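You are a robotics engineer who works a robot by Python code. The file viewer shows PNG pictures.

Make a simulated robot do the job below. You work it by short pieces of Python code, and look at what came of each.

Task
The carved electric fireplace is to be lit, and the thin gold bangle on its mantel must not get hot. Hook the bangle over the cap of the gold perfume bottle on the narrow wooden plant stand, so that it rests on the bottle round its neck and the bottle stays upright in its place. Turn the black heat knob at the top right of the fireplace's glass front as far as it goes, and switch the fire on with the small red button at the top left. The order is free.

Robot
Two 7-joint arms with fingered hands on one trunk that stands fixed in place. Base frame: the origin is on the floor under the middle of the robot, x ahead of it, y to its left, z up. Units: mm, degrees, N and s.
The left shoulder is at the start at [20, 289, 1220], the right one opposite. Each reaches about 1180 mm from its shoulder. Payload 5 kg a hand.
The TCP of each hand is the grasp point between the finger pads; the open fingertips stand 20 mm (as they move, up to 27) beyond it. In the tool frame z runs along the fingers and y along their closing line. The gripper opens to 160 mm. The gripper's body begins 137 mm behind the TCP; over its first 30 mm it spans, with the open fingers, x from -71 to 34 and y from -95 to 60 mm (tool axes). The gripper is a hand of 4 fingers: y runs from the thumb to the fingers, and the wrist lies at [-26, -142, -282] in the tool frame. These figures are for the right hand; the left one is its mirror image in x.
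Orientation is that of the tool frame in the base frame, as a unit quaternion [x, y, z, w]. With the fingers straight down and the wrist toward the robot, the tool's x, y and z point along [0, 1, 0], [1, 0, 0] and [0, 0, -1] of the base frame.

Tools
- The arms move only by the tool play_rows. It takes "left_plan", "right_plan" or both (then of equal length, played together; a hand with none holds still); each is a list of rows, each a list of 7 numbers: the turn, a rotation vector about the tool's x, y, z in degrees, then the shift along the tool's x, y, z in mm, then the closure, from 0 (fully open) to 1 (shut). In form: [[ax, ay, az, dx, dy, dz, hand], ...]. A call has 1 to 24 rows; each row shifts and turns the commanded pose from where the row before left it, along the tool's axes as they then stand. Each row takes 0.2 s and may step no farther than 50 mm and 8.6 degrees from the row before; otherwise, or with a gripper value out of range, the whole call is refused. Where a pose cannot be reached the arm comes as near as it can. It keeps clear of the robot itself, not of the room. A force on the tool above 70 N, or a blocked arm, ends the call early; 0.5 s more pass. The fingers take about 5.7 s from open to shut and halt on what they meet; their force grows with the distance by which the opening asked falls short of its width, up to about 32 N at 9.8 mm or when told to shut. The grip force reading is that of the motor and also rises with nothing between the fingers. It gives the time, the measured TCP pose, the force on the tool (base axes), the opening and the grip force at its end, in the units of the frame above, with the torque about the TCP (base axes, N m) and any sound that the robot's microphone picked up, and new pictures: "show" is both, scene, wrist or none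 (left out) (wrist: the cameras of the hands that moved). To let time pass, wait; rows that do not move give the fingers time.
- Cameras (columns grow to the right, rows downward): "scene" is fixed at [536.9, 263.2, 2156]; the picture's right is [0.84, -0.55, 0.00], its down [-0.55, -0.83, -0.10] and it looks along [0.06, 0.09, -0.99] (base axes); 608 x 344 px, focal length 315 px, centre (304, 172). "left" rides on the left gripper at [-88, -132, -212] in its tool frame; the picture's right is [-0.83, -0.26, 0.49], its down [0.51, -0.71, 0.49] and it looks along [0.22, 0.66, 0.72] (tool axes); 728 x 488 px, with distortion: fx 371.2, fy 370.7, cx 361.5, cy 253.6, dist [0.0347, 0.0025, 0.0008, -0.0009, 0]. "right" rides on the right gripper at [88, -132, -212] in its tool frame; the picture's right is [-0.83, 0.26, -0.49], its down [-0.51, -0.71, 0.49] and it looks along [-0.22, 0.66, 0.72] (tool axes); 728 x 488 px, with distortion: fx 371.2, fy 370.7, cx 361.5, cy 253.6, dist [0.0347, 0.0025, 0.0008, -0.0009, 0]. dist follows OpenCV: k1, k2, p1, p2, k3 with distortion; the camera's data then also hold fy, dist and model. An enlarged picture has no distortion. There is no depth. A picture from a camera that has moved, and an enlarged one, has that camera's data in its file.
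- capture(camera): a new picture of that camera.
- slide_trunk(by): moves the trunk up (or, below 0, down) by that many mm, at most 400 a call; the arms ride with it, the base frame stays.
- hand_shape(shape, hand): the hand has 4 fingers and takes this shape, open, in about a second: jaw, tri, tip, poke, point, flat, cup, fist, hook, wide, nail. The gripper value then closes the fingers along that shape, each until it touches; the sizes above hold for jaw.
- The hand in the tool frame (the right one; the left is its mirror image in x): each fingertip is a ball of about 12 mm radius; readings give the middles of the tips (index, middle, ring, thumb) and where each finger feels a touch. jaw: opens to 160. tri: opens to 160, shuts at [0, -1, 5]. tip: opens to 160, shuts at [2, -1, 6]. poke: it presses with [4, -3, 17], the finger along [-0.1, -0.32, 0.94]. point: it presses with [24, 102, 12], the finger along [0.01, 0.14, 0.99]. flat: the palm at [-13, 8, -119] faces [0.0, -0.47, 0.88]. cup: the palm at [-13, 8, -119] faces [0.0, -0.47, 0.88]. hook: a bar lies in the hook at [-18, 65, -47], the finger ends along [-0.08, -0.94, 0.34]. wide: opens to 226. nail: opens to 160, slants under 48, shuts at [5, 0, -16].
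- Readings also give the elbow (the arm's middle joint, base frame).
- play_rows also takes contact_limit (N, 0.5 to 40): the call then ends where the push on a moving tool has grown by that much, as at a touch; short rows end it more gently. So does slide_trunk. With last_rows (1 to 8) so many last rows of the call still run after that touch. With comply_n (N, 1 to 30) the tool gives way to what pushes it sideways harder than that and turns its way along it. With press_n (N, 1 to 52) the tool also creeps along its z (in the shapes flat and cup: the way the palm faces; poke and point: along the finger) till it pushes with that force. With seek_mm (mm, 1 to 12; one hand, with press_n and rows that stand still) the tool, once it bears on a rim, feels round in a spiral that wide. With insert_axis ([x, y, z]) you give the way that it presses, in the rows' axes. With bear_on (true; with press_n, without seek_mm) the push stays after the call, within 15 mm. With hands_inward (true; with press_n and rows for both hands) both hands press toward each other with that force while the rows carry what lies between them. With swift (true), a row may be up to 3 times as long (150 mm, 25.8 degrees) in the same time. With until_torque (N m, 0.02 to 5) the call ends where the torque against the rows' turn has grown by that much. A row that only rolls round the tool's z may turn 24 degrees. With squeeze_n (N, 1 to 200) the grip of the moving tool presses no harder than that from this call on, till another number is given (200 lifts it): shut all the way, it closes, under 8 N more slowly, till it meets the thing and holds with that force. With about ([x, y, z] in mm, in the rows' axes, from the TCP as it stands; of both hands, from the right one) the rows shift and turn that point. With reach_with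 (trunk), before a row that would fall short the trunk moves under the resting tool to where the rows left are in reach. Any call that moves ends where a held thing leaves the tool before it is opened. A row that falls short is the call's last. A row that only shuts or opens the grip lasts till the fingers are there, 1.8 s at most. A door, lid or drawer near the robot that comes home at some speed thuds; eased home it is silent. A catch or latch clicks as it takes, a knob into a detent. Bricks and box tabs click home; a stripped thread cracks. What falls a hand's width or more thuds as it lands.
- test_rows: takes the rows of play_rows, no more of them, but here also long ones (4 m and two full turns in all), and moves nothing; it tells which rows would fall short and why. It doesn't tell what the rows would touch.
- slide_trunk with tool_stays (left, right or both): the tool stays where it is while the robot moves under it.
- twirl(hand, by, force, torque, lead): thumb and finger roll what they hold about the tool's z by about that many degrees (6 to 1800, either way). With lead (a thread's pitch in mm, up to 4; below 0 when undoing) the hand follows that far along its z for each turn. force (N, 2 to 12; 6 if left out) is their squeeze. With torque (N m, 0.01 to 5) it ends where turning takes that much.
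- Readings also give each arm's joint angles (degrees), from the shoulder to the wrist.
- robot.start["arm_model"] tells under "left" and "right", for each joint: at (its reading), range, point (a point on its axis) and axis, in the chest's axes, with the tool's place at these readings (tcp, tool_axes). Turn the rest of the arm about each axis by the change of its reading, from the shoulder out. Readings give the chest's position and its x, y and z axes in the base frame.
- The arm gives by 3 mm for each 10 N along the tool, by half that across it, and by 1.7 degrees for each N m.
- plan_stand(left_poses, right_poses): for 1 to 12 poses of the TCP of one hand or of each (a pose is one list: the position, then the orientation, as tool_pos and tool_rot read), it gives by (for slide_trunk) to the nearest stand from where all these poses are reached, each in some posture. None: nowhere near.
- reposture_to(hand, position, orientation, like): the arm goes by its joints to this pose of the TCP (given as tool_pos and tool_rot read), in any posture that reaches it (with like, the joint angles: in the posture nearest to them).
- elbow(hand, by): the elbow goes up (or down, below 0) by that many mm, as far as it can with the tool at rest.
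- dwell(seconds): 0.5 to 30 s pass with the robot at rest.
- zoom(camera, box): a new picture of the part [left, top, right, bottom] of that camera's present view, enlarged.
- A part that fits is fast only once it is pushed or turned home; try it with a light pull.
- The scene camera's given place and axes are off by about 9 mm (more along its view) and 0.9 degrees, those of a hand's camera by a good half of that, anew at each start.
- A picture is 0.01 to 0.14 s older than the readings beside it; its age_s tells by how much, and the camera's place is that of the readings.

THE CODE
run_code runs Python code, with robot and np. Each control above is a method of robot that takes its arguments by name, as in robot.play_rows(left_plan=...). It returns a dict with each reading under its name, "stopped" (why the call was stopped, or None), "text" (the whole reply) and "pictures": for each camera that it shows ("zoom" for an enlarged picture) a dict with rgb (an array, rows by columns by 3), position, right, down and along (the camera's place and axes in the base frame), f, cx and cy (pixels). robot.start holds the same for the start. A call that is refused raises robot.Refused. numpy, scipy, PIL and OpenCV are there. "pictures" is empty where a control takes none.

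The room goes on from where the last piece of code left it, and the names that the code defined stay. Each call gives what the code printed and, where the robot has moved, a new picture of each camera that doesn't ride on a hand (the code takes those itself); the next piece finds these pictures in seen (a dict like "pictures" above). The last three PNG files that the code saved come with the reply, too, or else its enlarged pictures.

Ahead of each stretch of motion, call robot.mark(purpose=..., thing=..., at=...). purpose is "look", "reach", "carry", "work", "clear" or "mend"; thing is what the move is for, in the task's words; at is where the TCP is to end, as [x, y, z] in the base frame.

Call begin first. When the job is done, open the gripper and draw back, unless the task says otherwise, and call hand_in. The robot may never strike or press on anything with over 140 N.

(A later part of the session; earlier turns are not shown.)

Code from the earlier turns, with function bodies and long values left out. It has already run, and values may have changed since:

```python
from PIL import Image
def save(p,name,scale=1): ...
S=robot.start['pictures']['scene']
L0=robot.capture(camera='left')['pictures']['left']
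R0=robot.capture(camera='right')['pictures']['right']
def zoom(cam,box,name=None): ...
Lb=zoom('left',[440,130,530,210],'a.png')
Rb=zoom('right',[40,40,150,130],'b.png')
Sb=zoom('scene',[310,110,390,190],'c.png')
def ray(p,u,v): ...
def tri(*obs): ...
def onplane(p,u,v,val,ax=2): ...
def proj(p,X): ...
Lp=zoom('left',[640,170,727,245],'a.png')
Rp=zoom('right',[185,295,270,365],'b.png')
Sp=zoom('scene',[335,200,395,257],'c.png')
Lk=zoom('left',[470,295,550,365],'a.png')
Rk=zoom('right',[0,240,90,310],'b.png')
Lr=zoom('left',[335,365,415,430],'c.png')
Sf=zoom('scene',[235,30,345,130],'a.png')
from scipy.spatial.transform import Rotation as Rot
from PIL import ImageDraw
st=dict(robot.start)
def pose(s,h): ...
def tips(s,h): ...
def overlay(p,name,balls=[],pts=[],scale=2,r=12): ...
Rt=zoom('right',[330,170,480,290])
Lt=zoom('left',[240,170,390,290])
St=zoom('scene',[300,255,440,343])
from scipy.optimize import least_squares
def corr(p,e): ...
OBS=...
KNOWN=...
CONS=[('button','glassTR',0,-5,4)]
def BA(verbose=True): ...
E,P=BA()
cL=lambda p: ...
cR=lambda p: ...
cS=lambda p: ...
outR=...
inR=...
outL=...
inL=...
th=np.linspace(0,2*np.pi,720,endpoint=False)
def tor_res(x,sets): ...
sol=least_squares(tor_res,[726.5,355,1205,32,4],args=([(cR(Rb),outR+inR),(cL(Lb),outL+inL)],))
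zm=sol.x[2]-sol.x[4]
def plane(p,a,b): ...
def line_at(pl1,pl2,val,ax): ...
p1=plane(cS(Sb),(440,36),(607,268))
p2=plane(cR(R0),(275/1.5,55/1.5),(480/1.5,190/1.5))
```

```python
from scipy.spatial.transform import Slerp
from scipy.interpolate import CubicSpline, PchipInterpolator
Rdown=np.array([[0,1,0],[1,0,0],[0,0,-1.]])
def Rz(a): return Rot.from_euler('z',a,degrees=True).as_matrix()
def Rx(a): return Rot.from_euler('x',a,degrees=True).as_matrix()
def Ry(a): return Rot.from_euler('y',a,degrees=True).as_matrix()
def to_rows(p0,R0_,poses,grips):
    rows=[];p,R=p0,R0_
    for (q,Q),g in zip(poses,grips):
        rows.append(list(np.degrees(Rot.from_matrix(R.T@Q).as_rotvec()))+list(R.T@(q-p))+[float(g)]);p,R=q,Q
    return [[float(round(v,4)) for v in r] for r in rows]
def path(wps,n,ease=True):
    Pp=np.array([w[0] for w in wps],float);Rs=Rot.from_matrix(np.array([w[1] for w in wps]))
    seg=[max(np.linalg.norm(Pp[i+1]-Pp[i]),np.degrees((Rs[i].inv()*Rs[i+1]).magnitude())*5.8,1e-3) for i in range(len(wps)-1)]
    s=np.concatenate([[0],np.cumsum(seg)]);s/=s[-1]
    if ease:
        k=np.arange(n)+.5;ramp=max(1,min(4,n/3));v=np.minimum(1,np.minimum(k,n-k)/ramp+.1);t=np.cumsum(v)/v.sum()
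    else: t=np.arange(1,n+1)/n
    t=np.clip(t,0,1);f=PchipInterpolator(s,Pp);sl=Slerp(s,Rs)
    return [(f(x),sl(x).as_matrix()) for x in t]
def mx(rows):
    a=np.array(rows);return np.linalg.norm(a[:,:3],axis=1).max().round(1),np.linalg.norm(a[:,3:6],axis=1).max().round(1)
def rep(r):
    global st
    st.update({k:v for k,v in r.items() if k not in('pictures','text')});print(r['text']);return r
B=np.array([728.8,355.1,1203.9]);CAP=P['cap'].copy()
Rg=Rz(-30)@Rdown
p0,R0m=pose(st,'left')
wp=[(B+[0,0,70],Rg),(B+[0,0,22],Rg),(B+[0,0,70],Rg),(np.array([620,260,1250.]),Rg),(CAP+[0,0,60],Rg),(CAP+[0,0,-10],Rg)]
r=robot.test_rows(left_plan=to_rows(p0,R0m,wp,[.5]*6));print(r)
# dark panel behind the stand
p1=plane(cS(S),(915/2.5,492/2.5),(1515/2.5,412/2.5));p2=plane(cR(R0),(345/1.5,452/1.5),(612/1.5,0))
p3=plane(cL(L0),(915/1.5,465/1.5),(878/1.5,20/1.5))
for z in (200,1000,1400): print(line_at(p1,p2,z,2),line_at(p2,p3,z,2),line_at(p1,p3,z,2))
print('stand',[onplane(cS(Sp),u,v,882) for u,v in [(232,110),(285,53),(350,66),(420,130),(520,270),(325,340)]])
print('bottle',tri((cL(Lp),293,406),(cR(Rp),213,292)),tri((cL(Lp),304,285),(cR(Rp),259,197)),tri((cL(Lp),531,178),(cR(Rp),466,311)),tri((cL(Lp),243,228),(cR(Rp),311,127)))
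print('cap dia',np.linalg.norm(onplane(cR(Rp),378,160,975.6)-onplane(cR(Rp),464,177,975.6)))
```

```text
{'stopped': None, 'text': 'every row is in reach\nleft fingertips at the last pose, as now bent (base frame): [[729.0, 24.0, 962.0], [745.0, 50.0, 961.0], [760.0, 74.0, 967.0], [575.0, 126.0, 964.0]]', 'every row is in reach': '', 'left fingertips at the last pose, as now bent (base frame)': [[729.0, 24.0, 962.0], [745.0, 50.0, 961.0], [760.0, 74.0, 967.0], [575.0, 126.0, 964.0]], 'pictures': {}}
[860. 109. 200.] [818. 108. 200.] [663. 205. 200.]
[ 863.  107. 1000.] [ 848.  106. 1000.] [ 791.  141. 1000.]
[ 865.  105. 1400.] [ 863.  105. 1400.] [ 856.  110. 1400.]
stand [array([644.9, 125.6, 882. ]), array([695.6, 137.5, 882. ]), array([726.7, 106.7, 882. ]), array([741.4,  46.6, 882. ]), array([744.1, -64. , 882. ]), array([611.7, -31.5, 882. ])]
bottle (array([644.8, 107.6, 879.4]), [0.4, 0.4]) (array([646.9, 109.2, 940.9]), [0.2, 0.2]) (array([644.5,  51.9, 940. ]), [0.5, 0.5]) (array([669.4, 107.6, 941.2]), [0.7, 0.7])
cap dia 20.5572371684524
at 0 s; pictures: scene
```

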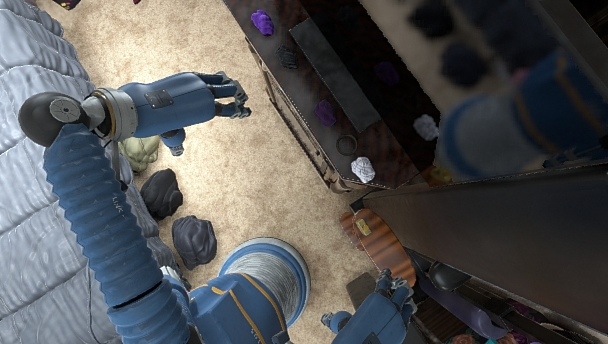

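```python
pre=B+[0,0,55]-Rg@np.array([4,0,0])
robot.mark(purpose='reach',thing='thin gold bangle',at=[float(v) for v in (B+[0,0,22]-Rg@np.array([4,0,0])).round(0)])
r=rep(robot.hand_shape(shape='tri',hand='left'))
p0,R0m=pose(st,'left')
n=17
ps=path([(p0,R0m),(pre+[-45,28,45],Rz(-27)@Rdown),(pre,Rg)],n)
gr=np.minimum(0.52,np.arange(1,n+1)*0.04)
rows=to_rows(p0,R0m,ps,gr);print(mx(rows))
r=rep(robot.play_rows(left_plan=rows,show='wrist'))
L1=r['pictures']['left'];R1=robot.capture(camera='right')['pictures']['right']
ringpts=lambda c,R_=30:[c+R_*np.array([np.cos(a),np.sin(a),0]) for a in np.linspace(0,2*np.pi,36,endpoint=False)]
overlay(cL(L1),'a.png',tips(st,'left'),ringpts(B),scale=1.6);overlay(cR(R1),'b.png',tips(st,'left'),ringpts(B),scale=1.6)
print(pre,tips(st,'left'))
```

```text
time: 0.9
left_tool_pos: [436.1, 542.5, 1442.3]
left_tool_rot: [0.707, 0.707, -0.001, 0.0]
left_ft_force: [-0.1, -0.1, 0.2]
left_moment: [0.01, 0.0, 0.01]
left_width: 157.8
left_grip_force: 0.1
left_shape: tri
left_fingertips: [[-14.9, 91.1, 4.6], [16.8, 92.2, 5.6], [45.1, -10.9, -84.6], [0.4, -93.7, 3.0]]
left_joint angles: [156.6, -18.8, -84.5, 94.2, -118.1, 92.2, 105.4]
left_elbow: [195.8, 179.8, 1616.4]
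right_tool_pos: [507.8, 9.6, 1360.5]
right_tool_rot: [0.707, 0.708, -0.002, 0.0]
right_ft_force: [-0.7, -0.5, 0.6]
right_moment: [0.05, 0.0, -0.01]
right_width: 159.4
right_grip_force: 0.0
right_shape: jaw
right_fingertips: [[11.1, 90.7, 5.6], [-19.5, 91.7, 5.9], [-48.4, 92.9, 0.6], [0.6, -93.0, 2.6]]
right_joint angles: [154.7, 19.3, 74.0, 99.8, 114.8, 80.2, -105.3]
right_elbow: [211.2, -406.0, 1609.3]
trunk travel left (down, up): [-222.0, 468.0]
chest position: [5.1, 1.2, 1218.9]
chest axes: [[1.0, 0.0, -0.005], [0.0, 1.0, -0.0014], [0.005, 0.0014, 1.0]]
(np.float64(2.4), np.float64(29.2))
time: 5.8
left_tool_pos: [726.4, 350.3, 1260.4]
left_tool_rot: [0.867, 0.498, 0.003, -0.001]
left_ft_force: [0.2, 0.1, -0.1]
left_moment: [0.02, -0.02, 0.0]
left_width: 76.5
left_grip_force: 0.0
left_shape: tri
left_fingertips: [[-16.4, 50.3, 5.7], [14.3, 50.3, 6.0], [44.8, -11.4, -86.6], [-0.1, -51.5, 4.6]]
left_joint angles: [147.7, -15.2, -43.3, 83.5, -111.0, 70.8, 101.3]
left_elbow: [274.1, 195.0, 1578.1]
right_tool_pos: [507.8, 9.4, 1360.5]
right_tool_rot: [0.707, 0.708, -0.002, 0.0]
right_ft_force: [-0.5, -0.7, 0.5]
right_moment: [-0.01, 0.03, 0.0]
right_width: 159.4
right_grip_force: 0.1
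right_shape: jaw
right_fingertips: [[11.1, 90.7, 5.6], [-19.5, 91.7, 5.9], [-48.4, 92.9, 0.6], [0.6, -93.0, 2.6]]
right_joint angles: [154.9, 19.2, 74.1, 99.9, 114.8, 80.3, -105.2]
right_elbow: [212.7, -404.9, 1606.3]
left joints allow a turn about the tool's z of: [70.0, -50.0]
trunk travel left (down, up): [-222.0, 468.0]
chest position: [7.5, 0.6, 1220.1]
chest axes: [[1.0, 0.0, -0.0065], [0.0, 1.0, -0.0008], [0.0065, 0.0008, 1.0]]
[ 726.8         351.63589838 1258.9       ] [[ 761.6100902   310.81760483 1254.66153157]
 [ 777.07883011  337.33714593 1254.55187271]
 [ 738.75982767  394.33221737 1347.26172053]
 [ 681.88355151  376.18324542 1255.73487186]]
at 6 s; pictures: scene, a.png, b.png
```

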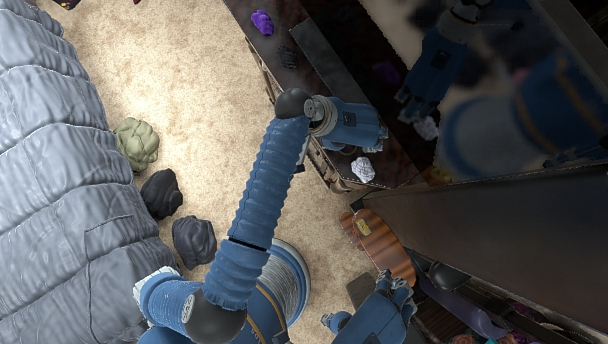

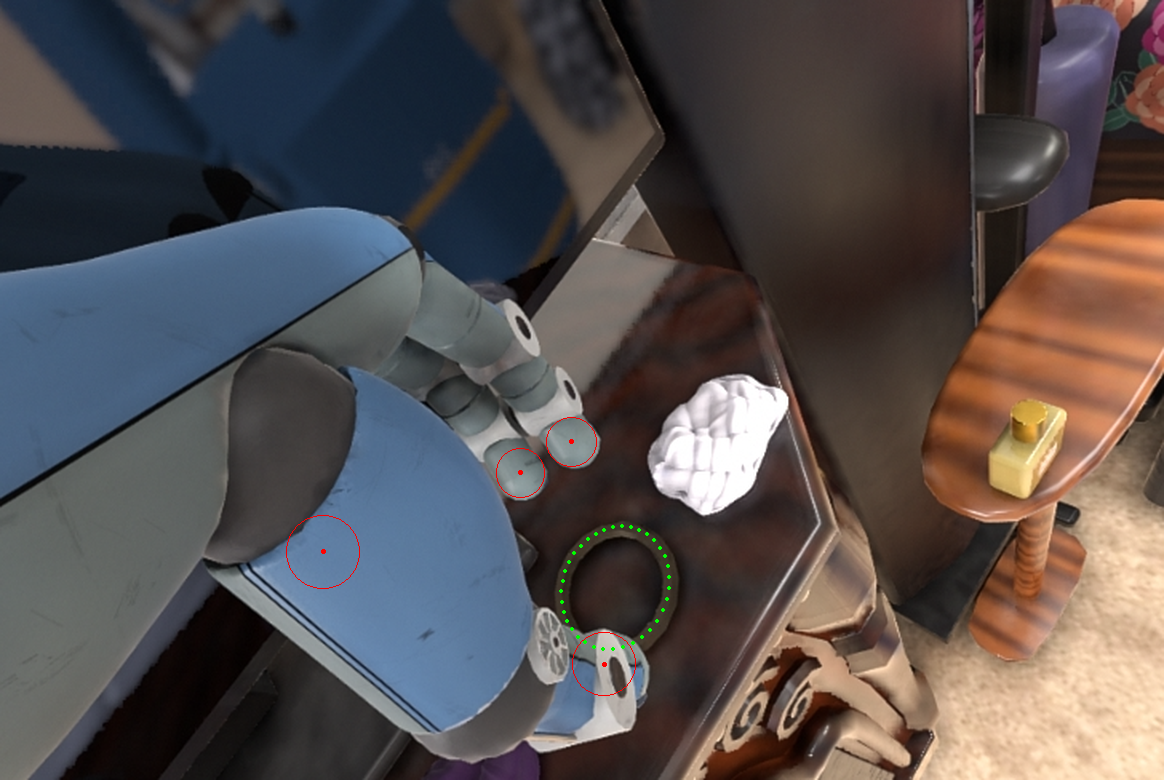

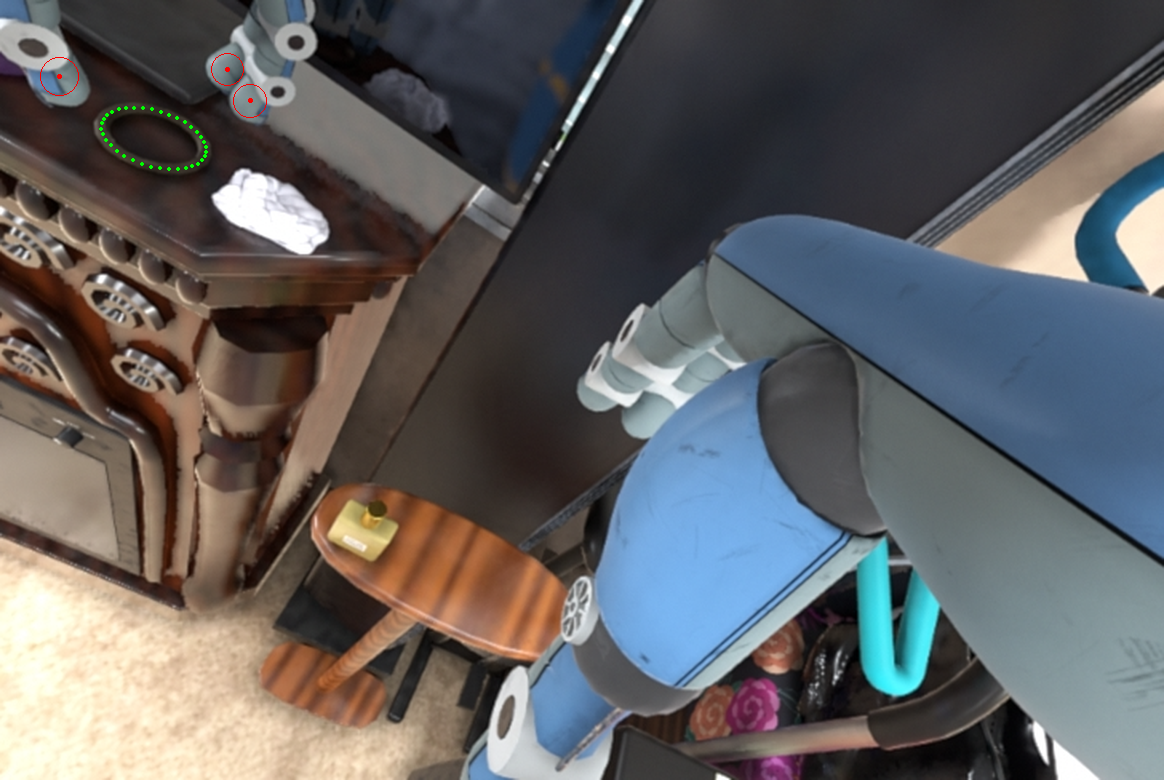

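```python
def zoom(cam,box,name=None):
    p=robot.zoom(camera=cam,box=[int(b) for b in box])['pictures']['zoom']
    if name: save(p,name)
    return p
Lb1=zoom('left',[290,250,450,450]);overlay(cL(Lb1),'a.png',tips(st,'left'),ringpts(B),scale=2)
Rb1=zoom('right',[5,0,205,125]);overlay(cR(Rb1),'b.png',tips(st,'left'),ringpts(B),scale=2)
Lp1=zoom('left',[595,235,690,320],'c.png')
```

```text
at 6 s; pictures: a.png, b.png, c.png
```

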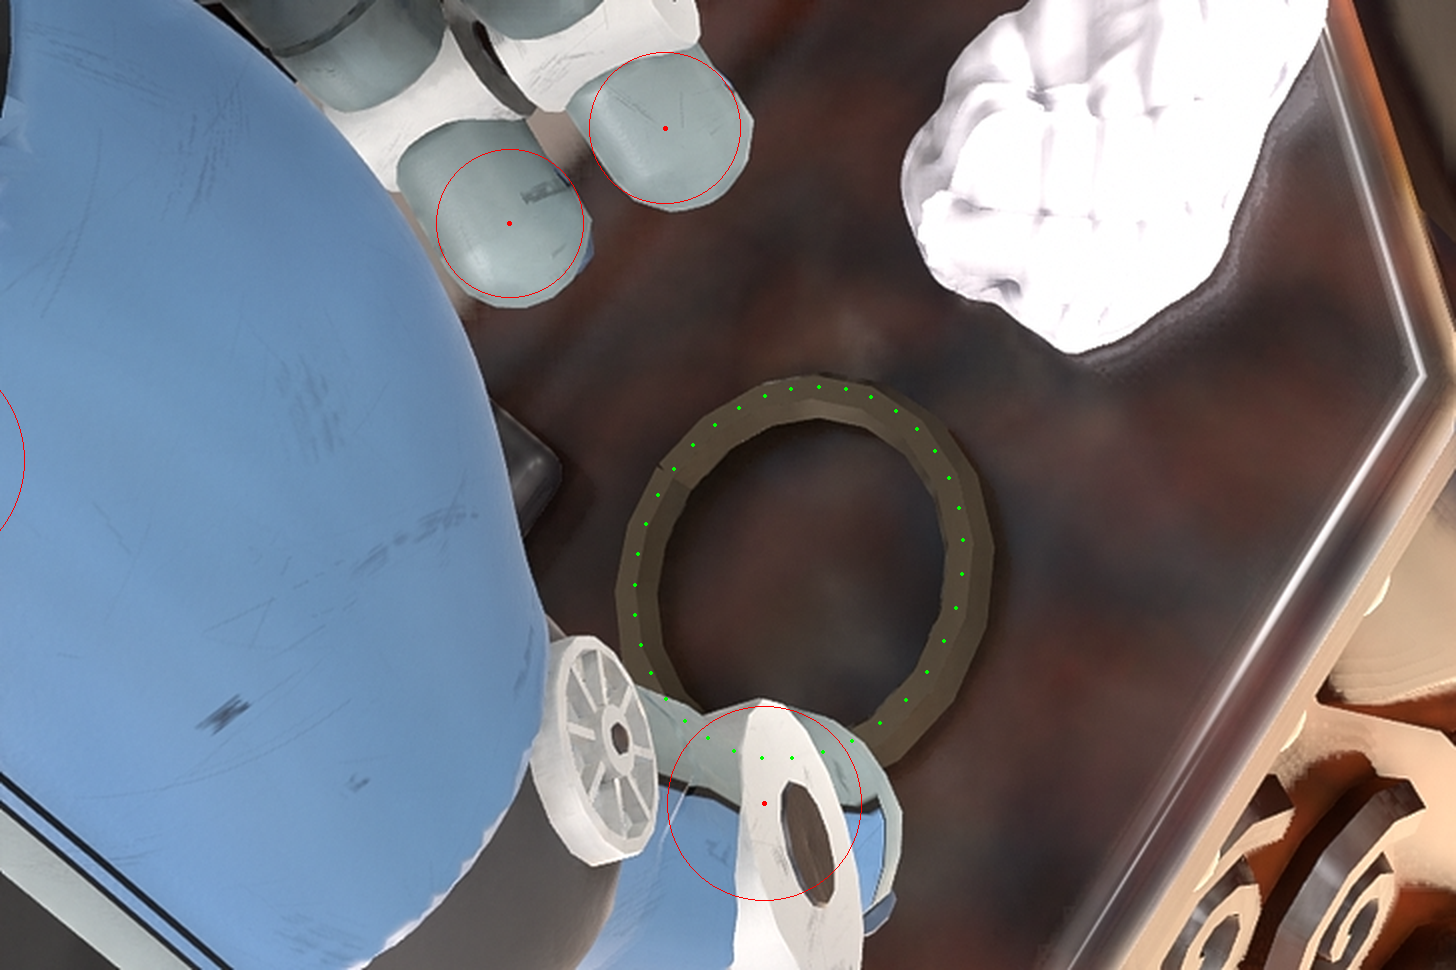

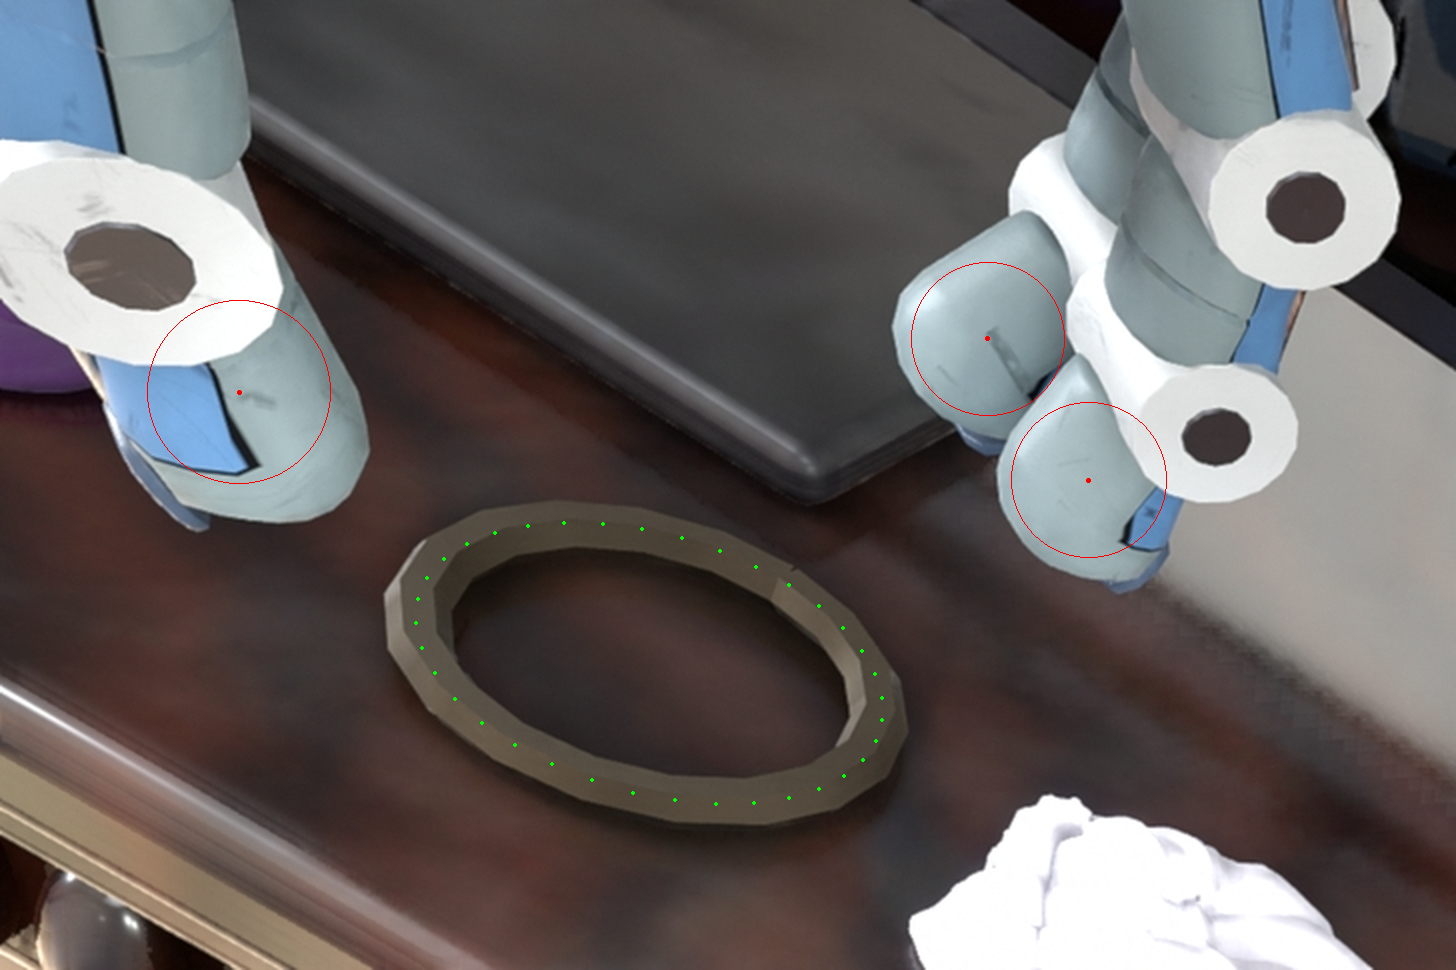

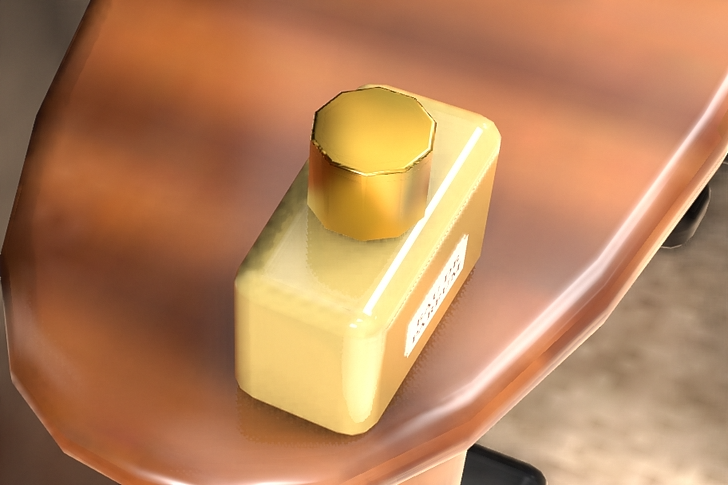

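```python
OBS['seam']+=[('l',Lb1,660/2,467/2),('r',Rb1,794/2,568/2)]
OBS['tvc']+=[('l',Lb1,561/2,470/2)]
OBS['cap']+=[('l',Lp1,374,130)]
OBS['labBL']+=[('l',Lp1,406,358)];OBS['labTR']+=[('l',Lp1,467,232)];OBS['labTL']+=[('l',Lp1,409,324)];OBS['labBR']+=[('l',Lp1,463,267)]
KNOWN=[k[:5]+(14,) if k[0]!='s' else k for k in KNOWN]
E,P=BA()
o1=[(u/2,v/2) for u,v in [(619,655),(616,591),(628,522),(659,465),(711,413),(764,384),(817,374),(871,384),(921,410),(962,452),(986,496),(994,548),(988,615),(961,683),(910,747),(663,655),(657,607),(667,545),(690,493),(729,451),(772,427),(818,418),(865,425),(906,452),(934,493),(945,548),(941,607),(917,665),(876,712)]]
sol=least_squares(tor_res,[726.5,355,1205,32,4],args=([(cR(Rb),outR+inR),(cL(Lb),outL+inL),(cL(Lb1),o1)],))
print(sol.x.round(2),np.std(sol.fun))
```

```text
cost 17.553663068232993 {'l': array([ 2.01, -1.56,  4.56,  0.01,  0.16,  0.48]), 'r': array([ 1.26, -1.51, -3.06,  0.43,  0.15, -0.27]), 's': array([-1.65, -1.68, -6.42, -0.11, -1.37, -0.09])}
bangle [ 724.5  355.4 1205.9] [2.1 1.3 2.4]
seam [ 757.7  355.7 1207.3] [2.3 1.4 2.5]
tvc [ 780.4  368.  1200.3] [2.3 1.4 2.5]
cap [655.9  80.2 976.4] [1.5 1.2 3.2]
labTL [641.4  92.6 916.4] [1.5 1.2 3.5]
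labBR [640.2  67.2 899.9] [1.5 1.2 3.6]
labBL [641.2  92.8 898.6] [1.5 1.2 3.6]
labTR [640.6  67.4 918.1] [1.5 1.2 3.5]
knob [685.  448.2 673.2] [2.7 1.9 5.5]
marko [683.9 457.4 678.8] [2.7 1.9 5.5]
glassTR [702.7 413.2 621.8] [2.9 1.9 6.2]
ventBR [703.1 537.8 645.6] [3.1 2.3 6.1]
ventTR [703.3 537.5 682.1] [3.  2.3 5.7]
LOW [703.9 448.6 693.7] [2.8 1.9 5.5]
OFF [703.4 466.1 684.5] [2.8 2.  5.6]
HIGH [703.3 430.5 685. ] [2.8 1.9 5.5]
button [699.3 868.9 672.4] [ 4.2  5.  10.1]
[ 726.16  355.44 1204.83   29.76    3.56] 0.5145696295169134
at 6 s; pictures: none, as the robot has not moved
```

```python
def rep(r,h='left'):
    st.update({k:v for k,v in r.items() if k not in('pictures','text')})
    o='right' if h=='left' else 'left'
    print('stopped:',r['stopped']);print('\n'.join(l for l in r['text'].split('\n') if not l.startswith((o+'_','chest axes'))));print('--');return r
B=sol.x[:3].copy()
g=B-Rg@np.array([-1,1.2,0]);g[2]=1220
robot.mark(purpose='reach',thing='thin gold bangle',at=[float(v) for v in g.round(0)])
p0,R0m=pose(st,'left')
ps=path([(p0,R0m),(g+[0,0,9],Rg)],4)
r=rep(robot.play_rows(left_plan=to_rows(p0,R0m,ps,[.52]*4)))
r=rep(robot.play_rows(left_plan=[[0,0,0,0,0,1.5,.52]]*9,contact_limit=2.0))
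Lb2=zoom('left',[290,230,450,430]);overlay(cL(Lb2),'a.png',tips(st,'left'),ringpts(B),scale=1.5)
Rb2=zoom('right',[5,15,205,140]);overlay(cR(Rb2),'b.png',tips(st,'left'),ringpts(B),scale=1.5)
print(tips(st,'left')-B)
```

```text
stopped: None
time: 7.1
left_tool_pos: [725.0, 357.4, 1229.0]
left_tool_rot: [0.865, 0.502, -0.002, 0.001]
left_ft_force: [-0.3, -0.2, 0.4]
left_moment: [-0.01, 0.02, 0.01]
left_width: 76.6
left_grip_force: 0.0
left_shape: tri
left_fingertips: [[-16.4, 50.3, 5.7], [14.3, 50.3, 6.0], [44.8, -11.4, -86.6], [-0.1, -51.5, 4.6]]
left_joint angles: [146.7, -14.8, -42.7, 86.3, -109.5, 68.8, 98.5]
left_elbow: [282.9, 197.5, 1574.5]
left joints allow a turn about the tool's z of: [80.0, -50.0]
trunk travel left (down, up): [-222.0, 468.0]
chest position: [7.6, 0.7, 1220.1]
--
stopped: stopped in row 8 (left hand): the force on the tool changed by as much as was asked; the commanded pose now lies on the row's line, as far along as the tool got
time: 9.1
left_tool_pos: [725.6, 355.7, 1221.3]
left_tool_rot: [0.865, 0.502, -0.003, 0.0]
left_ft_force: [-0.3, -0.1, -0.9]
left_moment: [-0.01, -0.02, -0.01]
left_width: 77.1
left_grip_force: 0.2
left_shape: tri
left_fingertips: [[-15.0, 51.0, 5.1], [14.3, 50.3, 6.0], [44.8, -11.4, -86.6], [-0.1, -51.5, 4.6]]
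left_joint angles: [146.3, -14.9, -42.6, 87.0, -109.0, 68.2, 97.7]
left_elbow: [282.0, 196.1, 1571.5]
left joints allow a turn about the tool's z of: [80.0, -50.0]
trunk travel left (down, up): [-222.0, 468.0]
chest position: [7.6, 0.7, 1220.1]
stopped in row 8 (left hand): the force on the tool changed by as much as was asked; the commanded pose now lies on the row's line, as far along as the tool got
--
[[ 36.25598386 -38.08267702  11.29002199]
 [ 50.17908876 -12.2982855   10.24011526]
 [ 12.21920121  45.07239248 102.86598771]
 [-45.34559117  25.70727597  12.02135693]]
at 9 s; pictures: scene, a.png, b.png
```

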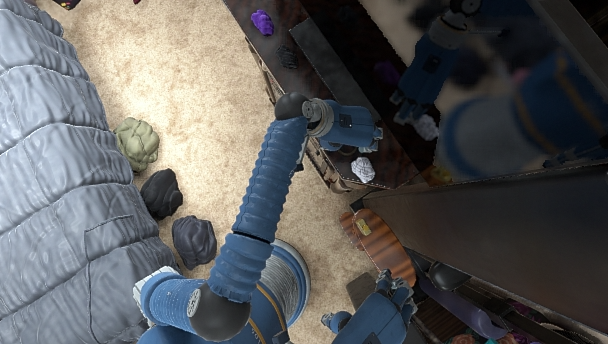

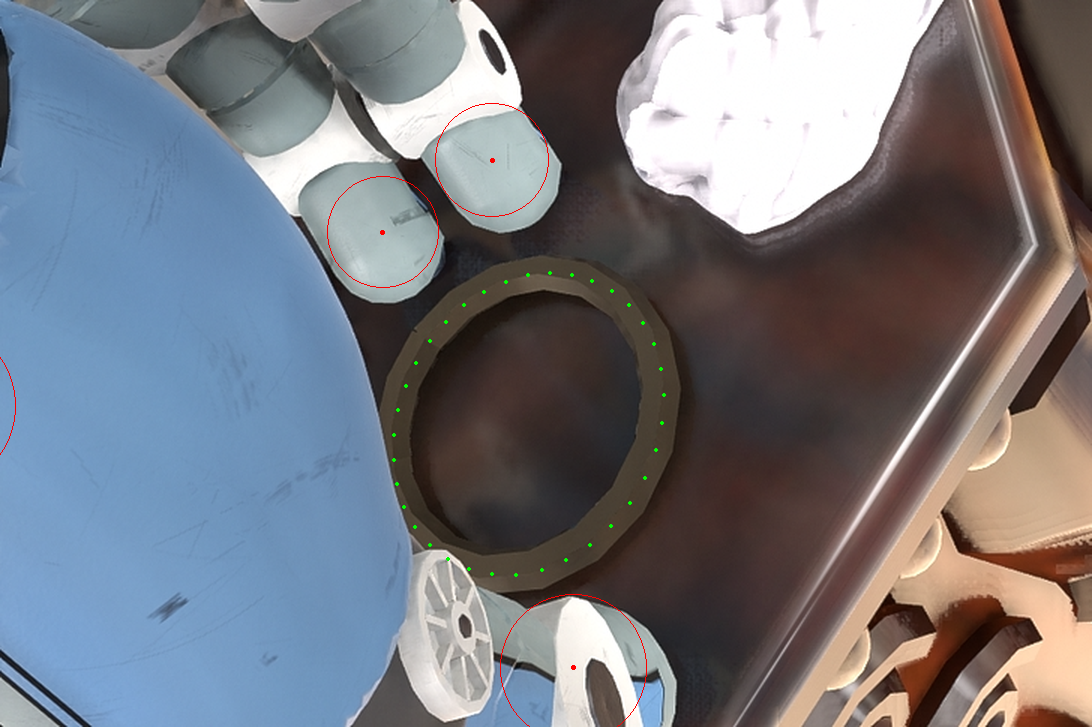

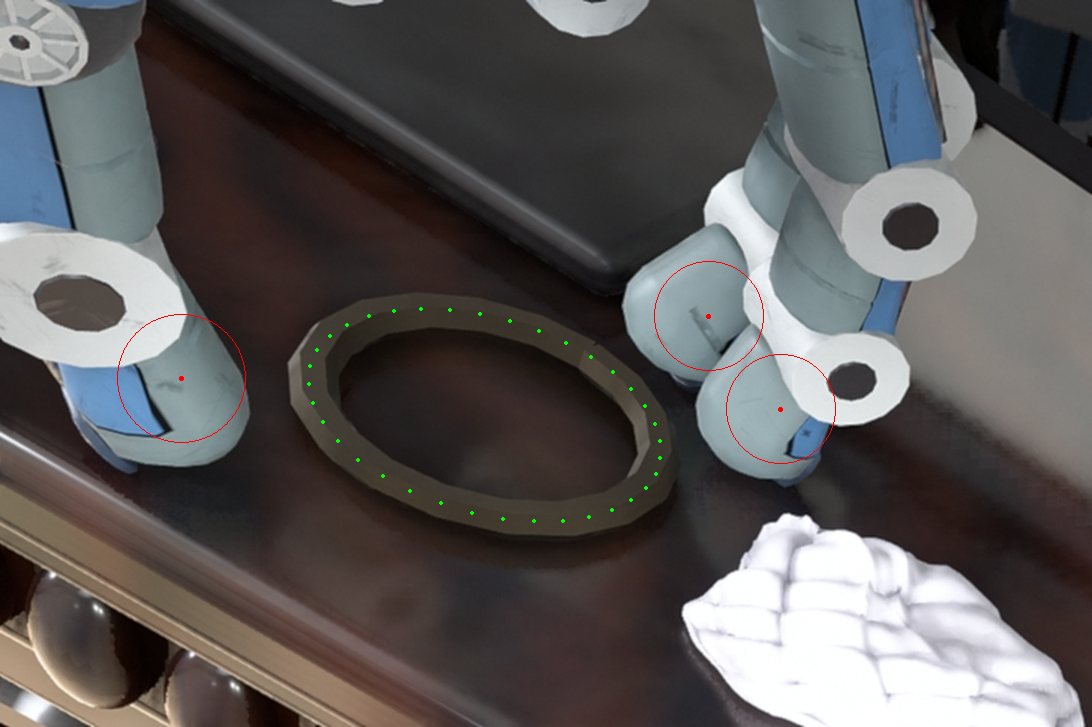

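```python
a=zoom('right',[105,55,195,135]);save(a,'a.png',1.6)
b=zoom('left',[300,250,420,330]);save(b,'b.png',1.6)
Sb2=zoom('scene',[310,110,390,190])
im=np.concatenate([np.asarray(Sb['rgb'])[150:344,230:460],np.asarray(Sb2['rgb'])[150:344,230:460]],1);save({'rgb':im},'c.png',3)
```

```text
at 9 s; pictures: a.png, b.png, c.png
```

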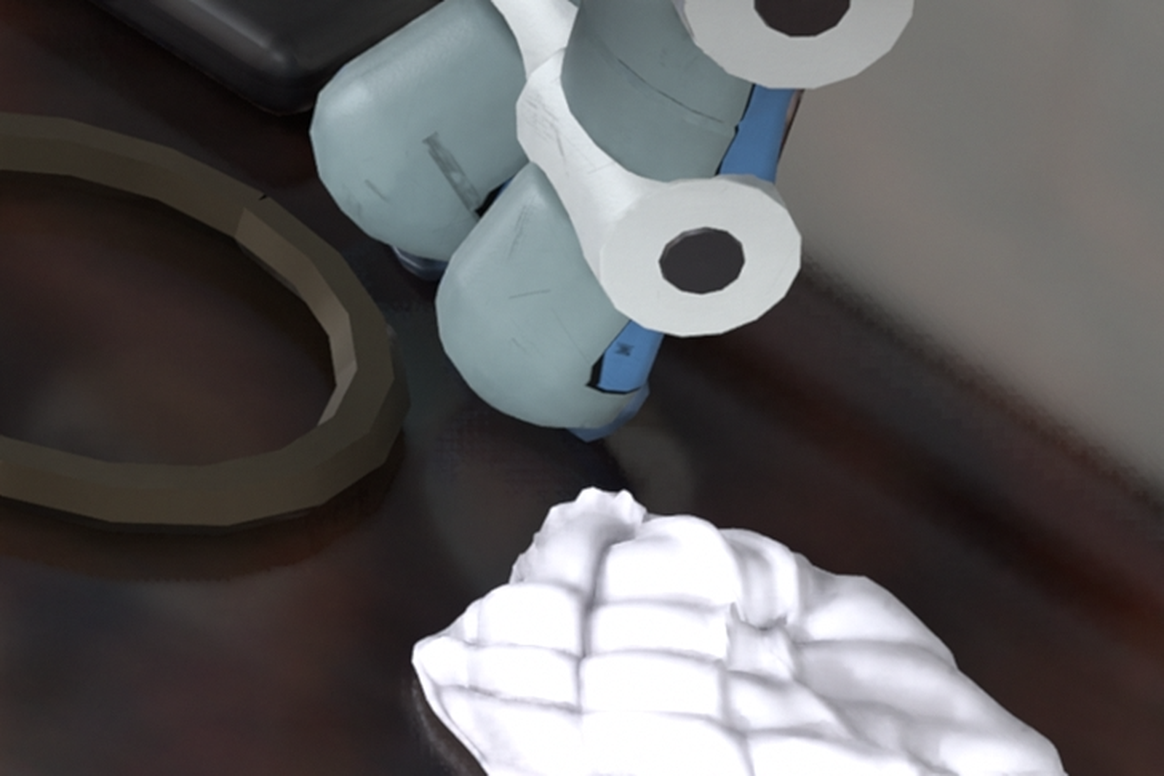

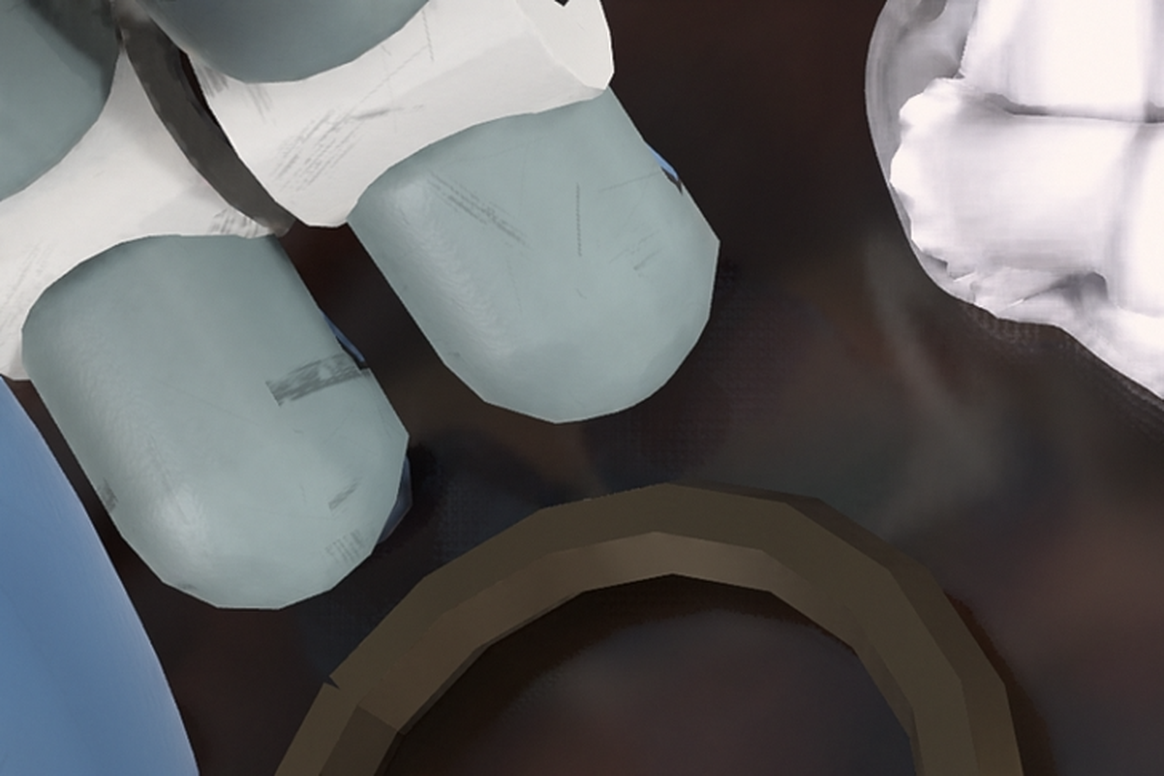

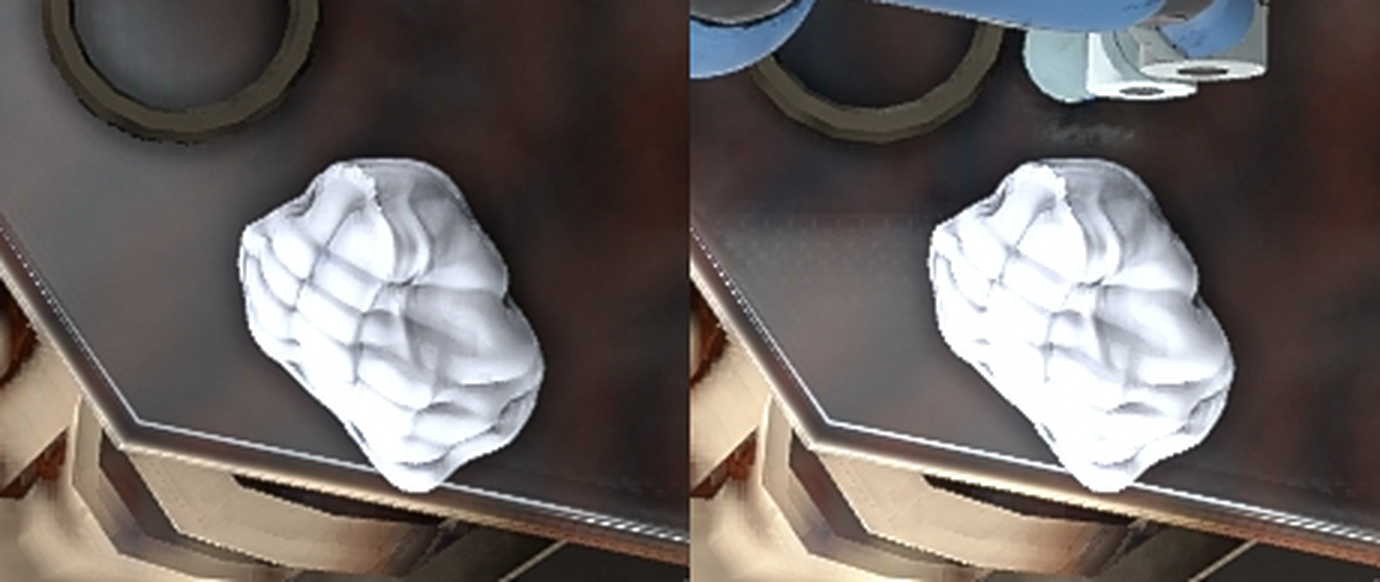

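```python
r=rep(robot.play_rows(left_plan=[[0,0,0,0.5,1.5,0,.52]]+[[0,0,0,0,0,0,.52]]*3,press_n=3))
Rb2=zoom('right',[5,15,205,140]);overlay(cR(Rb2),'b.png',tips(st,'left'),ringpts(B),scale=1.5)
print(tips(st,'left')-B)
```

```text
stopped: None
time: 10.1
left_tool_pos: [725.8, 357.1, 1220.9]
left_tool_rot: [0.864, 0.503, -0.003, 0.0]
left_ft_force: [0.4, -0.3, 3.9]
left_mean force: [-0.45, 0.11, 3.4]
left_moment: [-0.02, 0.08, 0.02]
left_width: 77.1
left_grip_force: 0.1
left_shape: tri
left_fingertips: [[-15.6, 50.2, 5.8], [14.3, 50.3, 6.0], [44.8, -11.4, -86.6], [-0.6, -53.3, 5.2]]
left_touch: [[-23.4, 52.4, 21.4], [21.7, 47.4, 20.2], -, [-5.9, -59.9, 21.1]]
left_joint angles: [146.1, -14.8, -42.6, 86.6, -108.9, 68.2, 97.9]
left_elbow: [284.2, 198.3, 1568.1]
left joints allow a turn about the tool's z of: [80.0, -50.0]
trunk travel left (down, up): [-222.0, 468.0]
chest position: [7.3, 0.6, 1220.2]
--
[[ 35.56510534 -36.71073224  10.19511109]
 [ 50.41319531 -10.75947153   9.83973577]
 [ 12.2971355   46.50664181 102.46618043]
 [-47.03029963  27.43685029  11.02981735]]
at 10 s; pictures: scene, b.png
```

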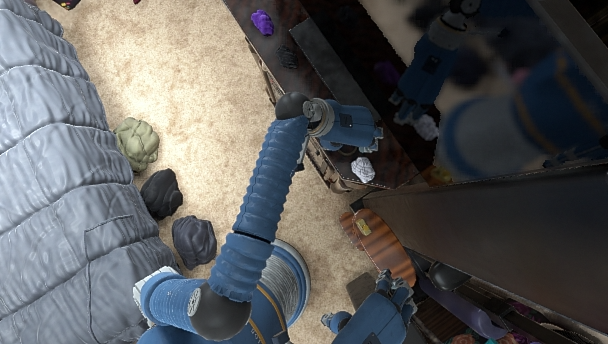

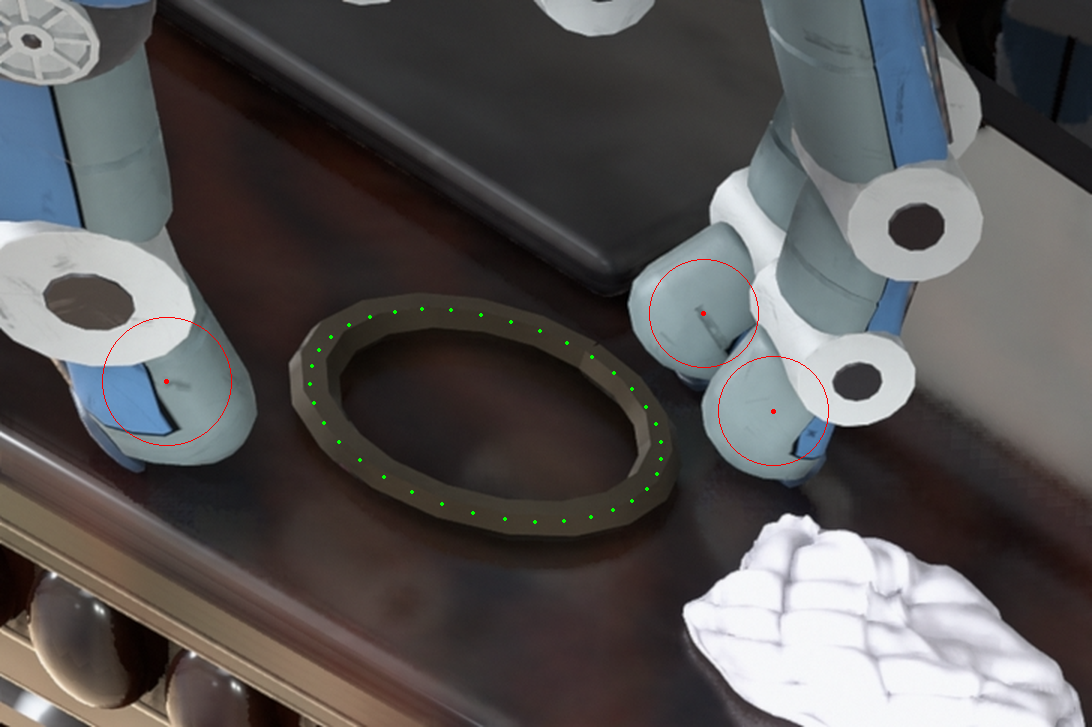

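```python
r=rep(robot.play_rows(left_plan=[[0,0,0,0,0,0,1.0]]*3,press_n=3,squeeze_n=5))
Rb2=zoom('right',[5,15,205,140]);overlay(cR(Rb2),'b.png',[],ringpts(B),scale=1.5)
Lb2=zoom('left',[290,230,450,430]);overlay(cL(Lb2),'a.png',[],ringpts(B),scale=1.5)
print(tips(st,'left')-B)
```

```text
stopped: None
time: 12.5
left_tool_pos: [726.1, 357.3, 1222.4]
left_tool_rot: [0.865, 0.502, -0.001, 0.001]
left_ft_force: [-0.2, 0.2, 5.0]
left_mean force: [-0.65, 0.18, 4.28]
left_moment: [0.04, 0.02, 0.01]
left_width: 51.1
left_grip_force: 5.1
left_shape: tri
left_fingertips: [[-14.6, 33.1, 5.5], [15.3, 35.5, 6.5], [44.8, -8.9, -99.2], [0.1, -39.7, 4.2]]
left_touch: [[-14.4, 27.1, 14.7], [14.5, 28.6, 13.9], -, [0.8, -34.4, 13.9]]
left_joint angles: [146.2, -14.9, -42.6, 86.6, -108.9, 68.3, 98.0]
left_elbow: [286.8, 198.6, 1570.0]
left joints allow a turn about the tool's z of: [80.0, -50.0]
trunk travel left (down, up): [-222.0, 468.0]
chest position: [7.2, 0.5, 1220.2]
--
[[ 21.43524224 -27.25452481  12.12962841]
 [ 38.35192519  -2.4870163   11.04964668]
 [ 14.51297688  45.44261915 116.63636265]
 [-34.48048233  21.62895871  13.3366021 ]]
at 13 s; pictures: scene, b.png, a.png
```

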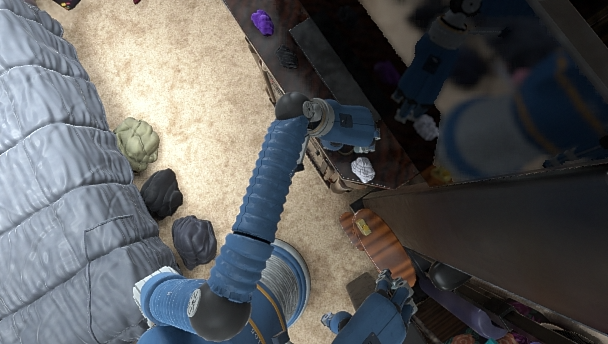

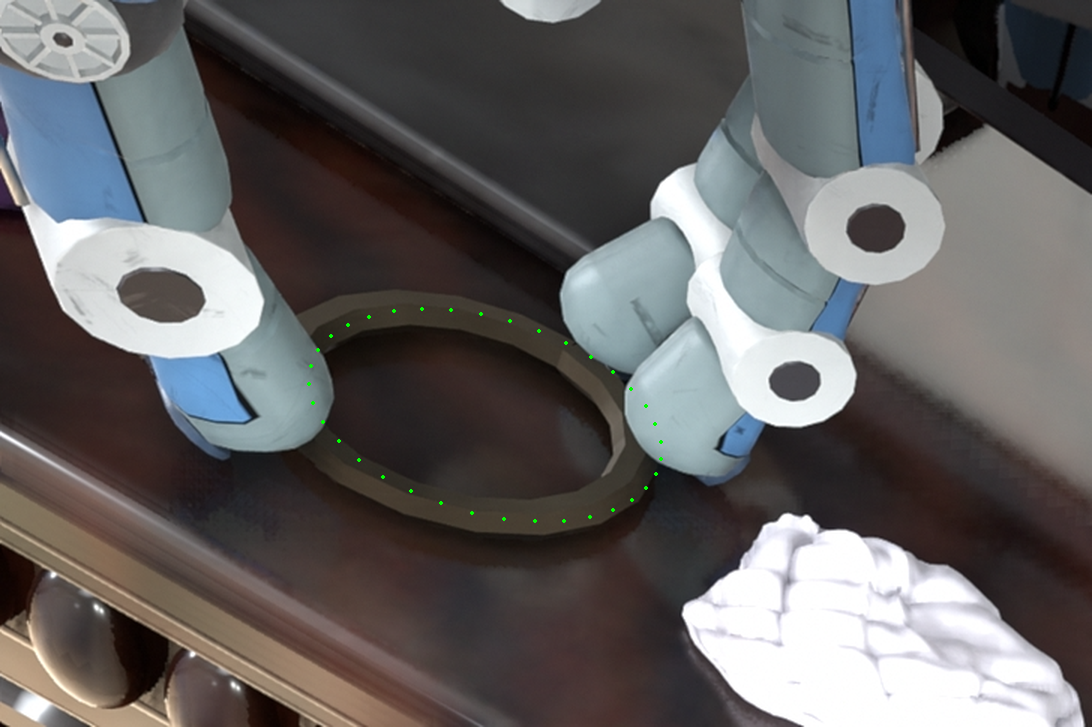

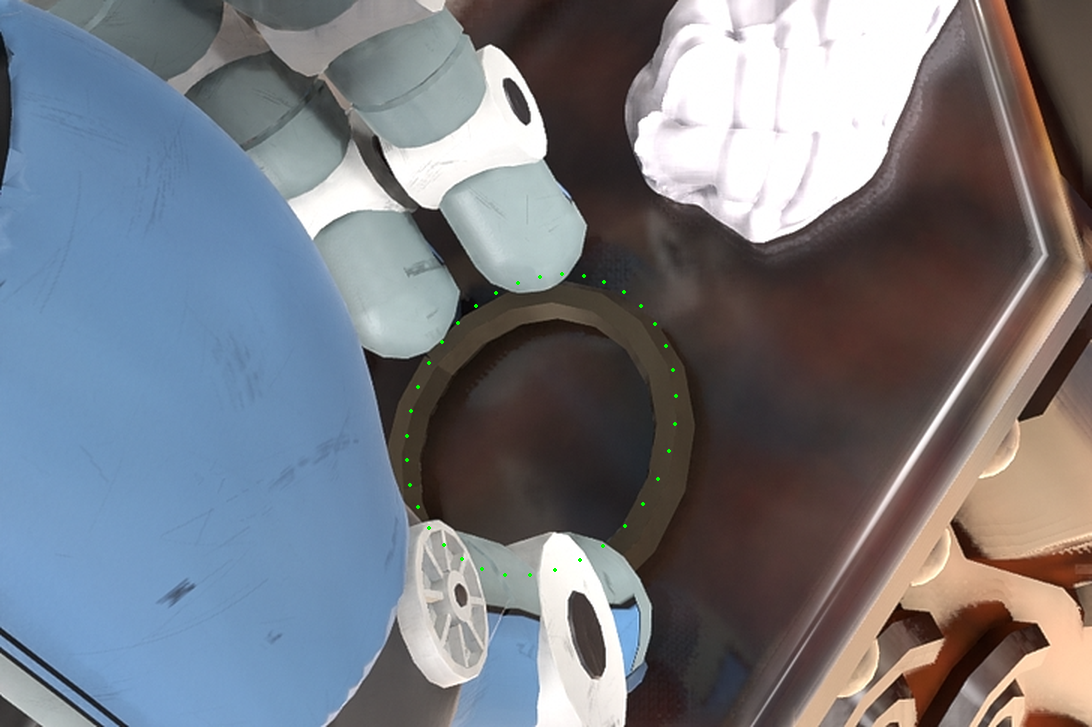

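```python
CAP=P['cap'].copy()
robot.mark(purpose='carry',thing='thin gold bangle',at=[float(CAP[0]),float(CAP[1]),967.0])
r=rep(robot.play_rows(left_plan=[[0,0,0,0,0,-d,1.0] for d in (2,4,6,6,4)]))
Rb2=zoom('right',[5,5,205,130]);overlay(cR(Rb2),'b.png',[],ringpts(B),scale=1.5)
Lb2=zoom('left',[290,230,450,430]);overlay(cL(Lb2),'a.png',[],ringpts(B),scale=1.5)
```

```text
stopped: stopped in row 5 (left hand): the held thing left the tool; the commanded pose is now the measured one
time: 13.9
left_tool_pos: [727.1, 357.3, 1239.7]
left_tool_rot: [0.865, 0.502, -0.003, 0.0]
left_ft_force: [-0.5, 0.4, 0.1]
left_moment: [0.0, -0.01, 0.01]
left_width: 38.0
left_grip_force: 0.1
left_shape: tri
left_fingertips: [[-14.8, 28.2, 6.1], [15.1, 28.4, 6.6], [45.0, -11.2, -86.2], [0.4, -32.7, 4.3]]
left_joint angles: [146.6, -14.8, -43.4, 84.7, -109.9, 69.9, 99.7]
left_elbow: [281.5, 198.5, 1573.3]
left joints allow a turn about the tool's z of: [70.0, -50.0]
trunk travel left (down, up): [-222.0, 468.0]
chest position: [7.5, 0.7, 1220.1]
stopped in row 5 (left hand): the held thing left the tool; the commanded pose is now the measured one
--
at 15 s; pictures: scene, b.png, a.png
```

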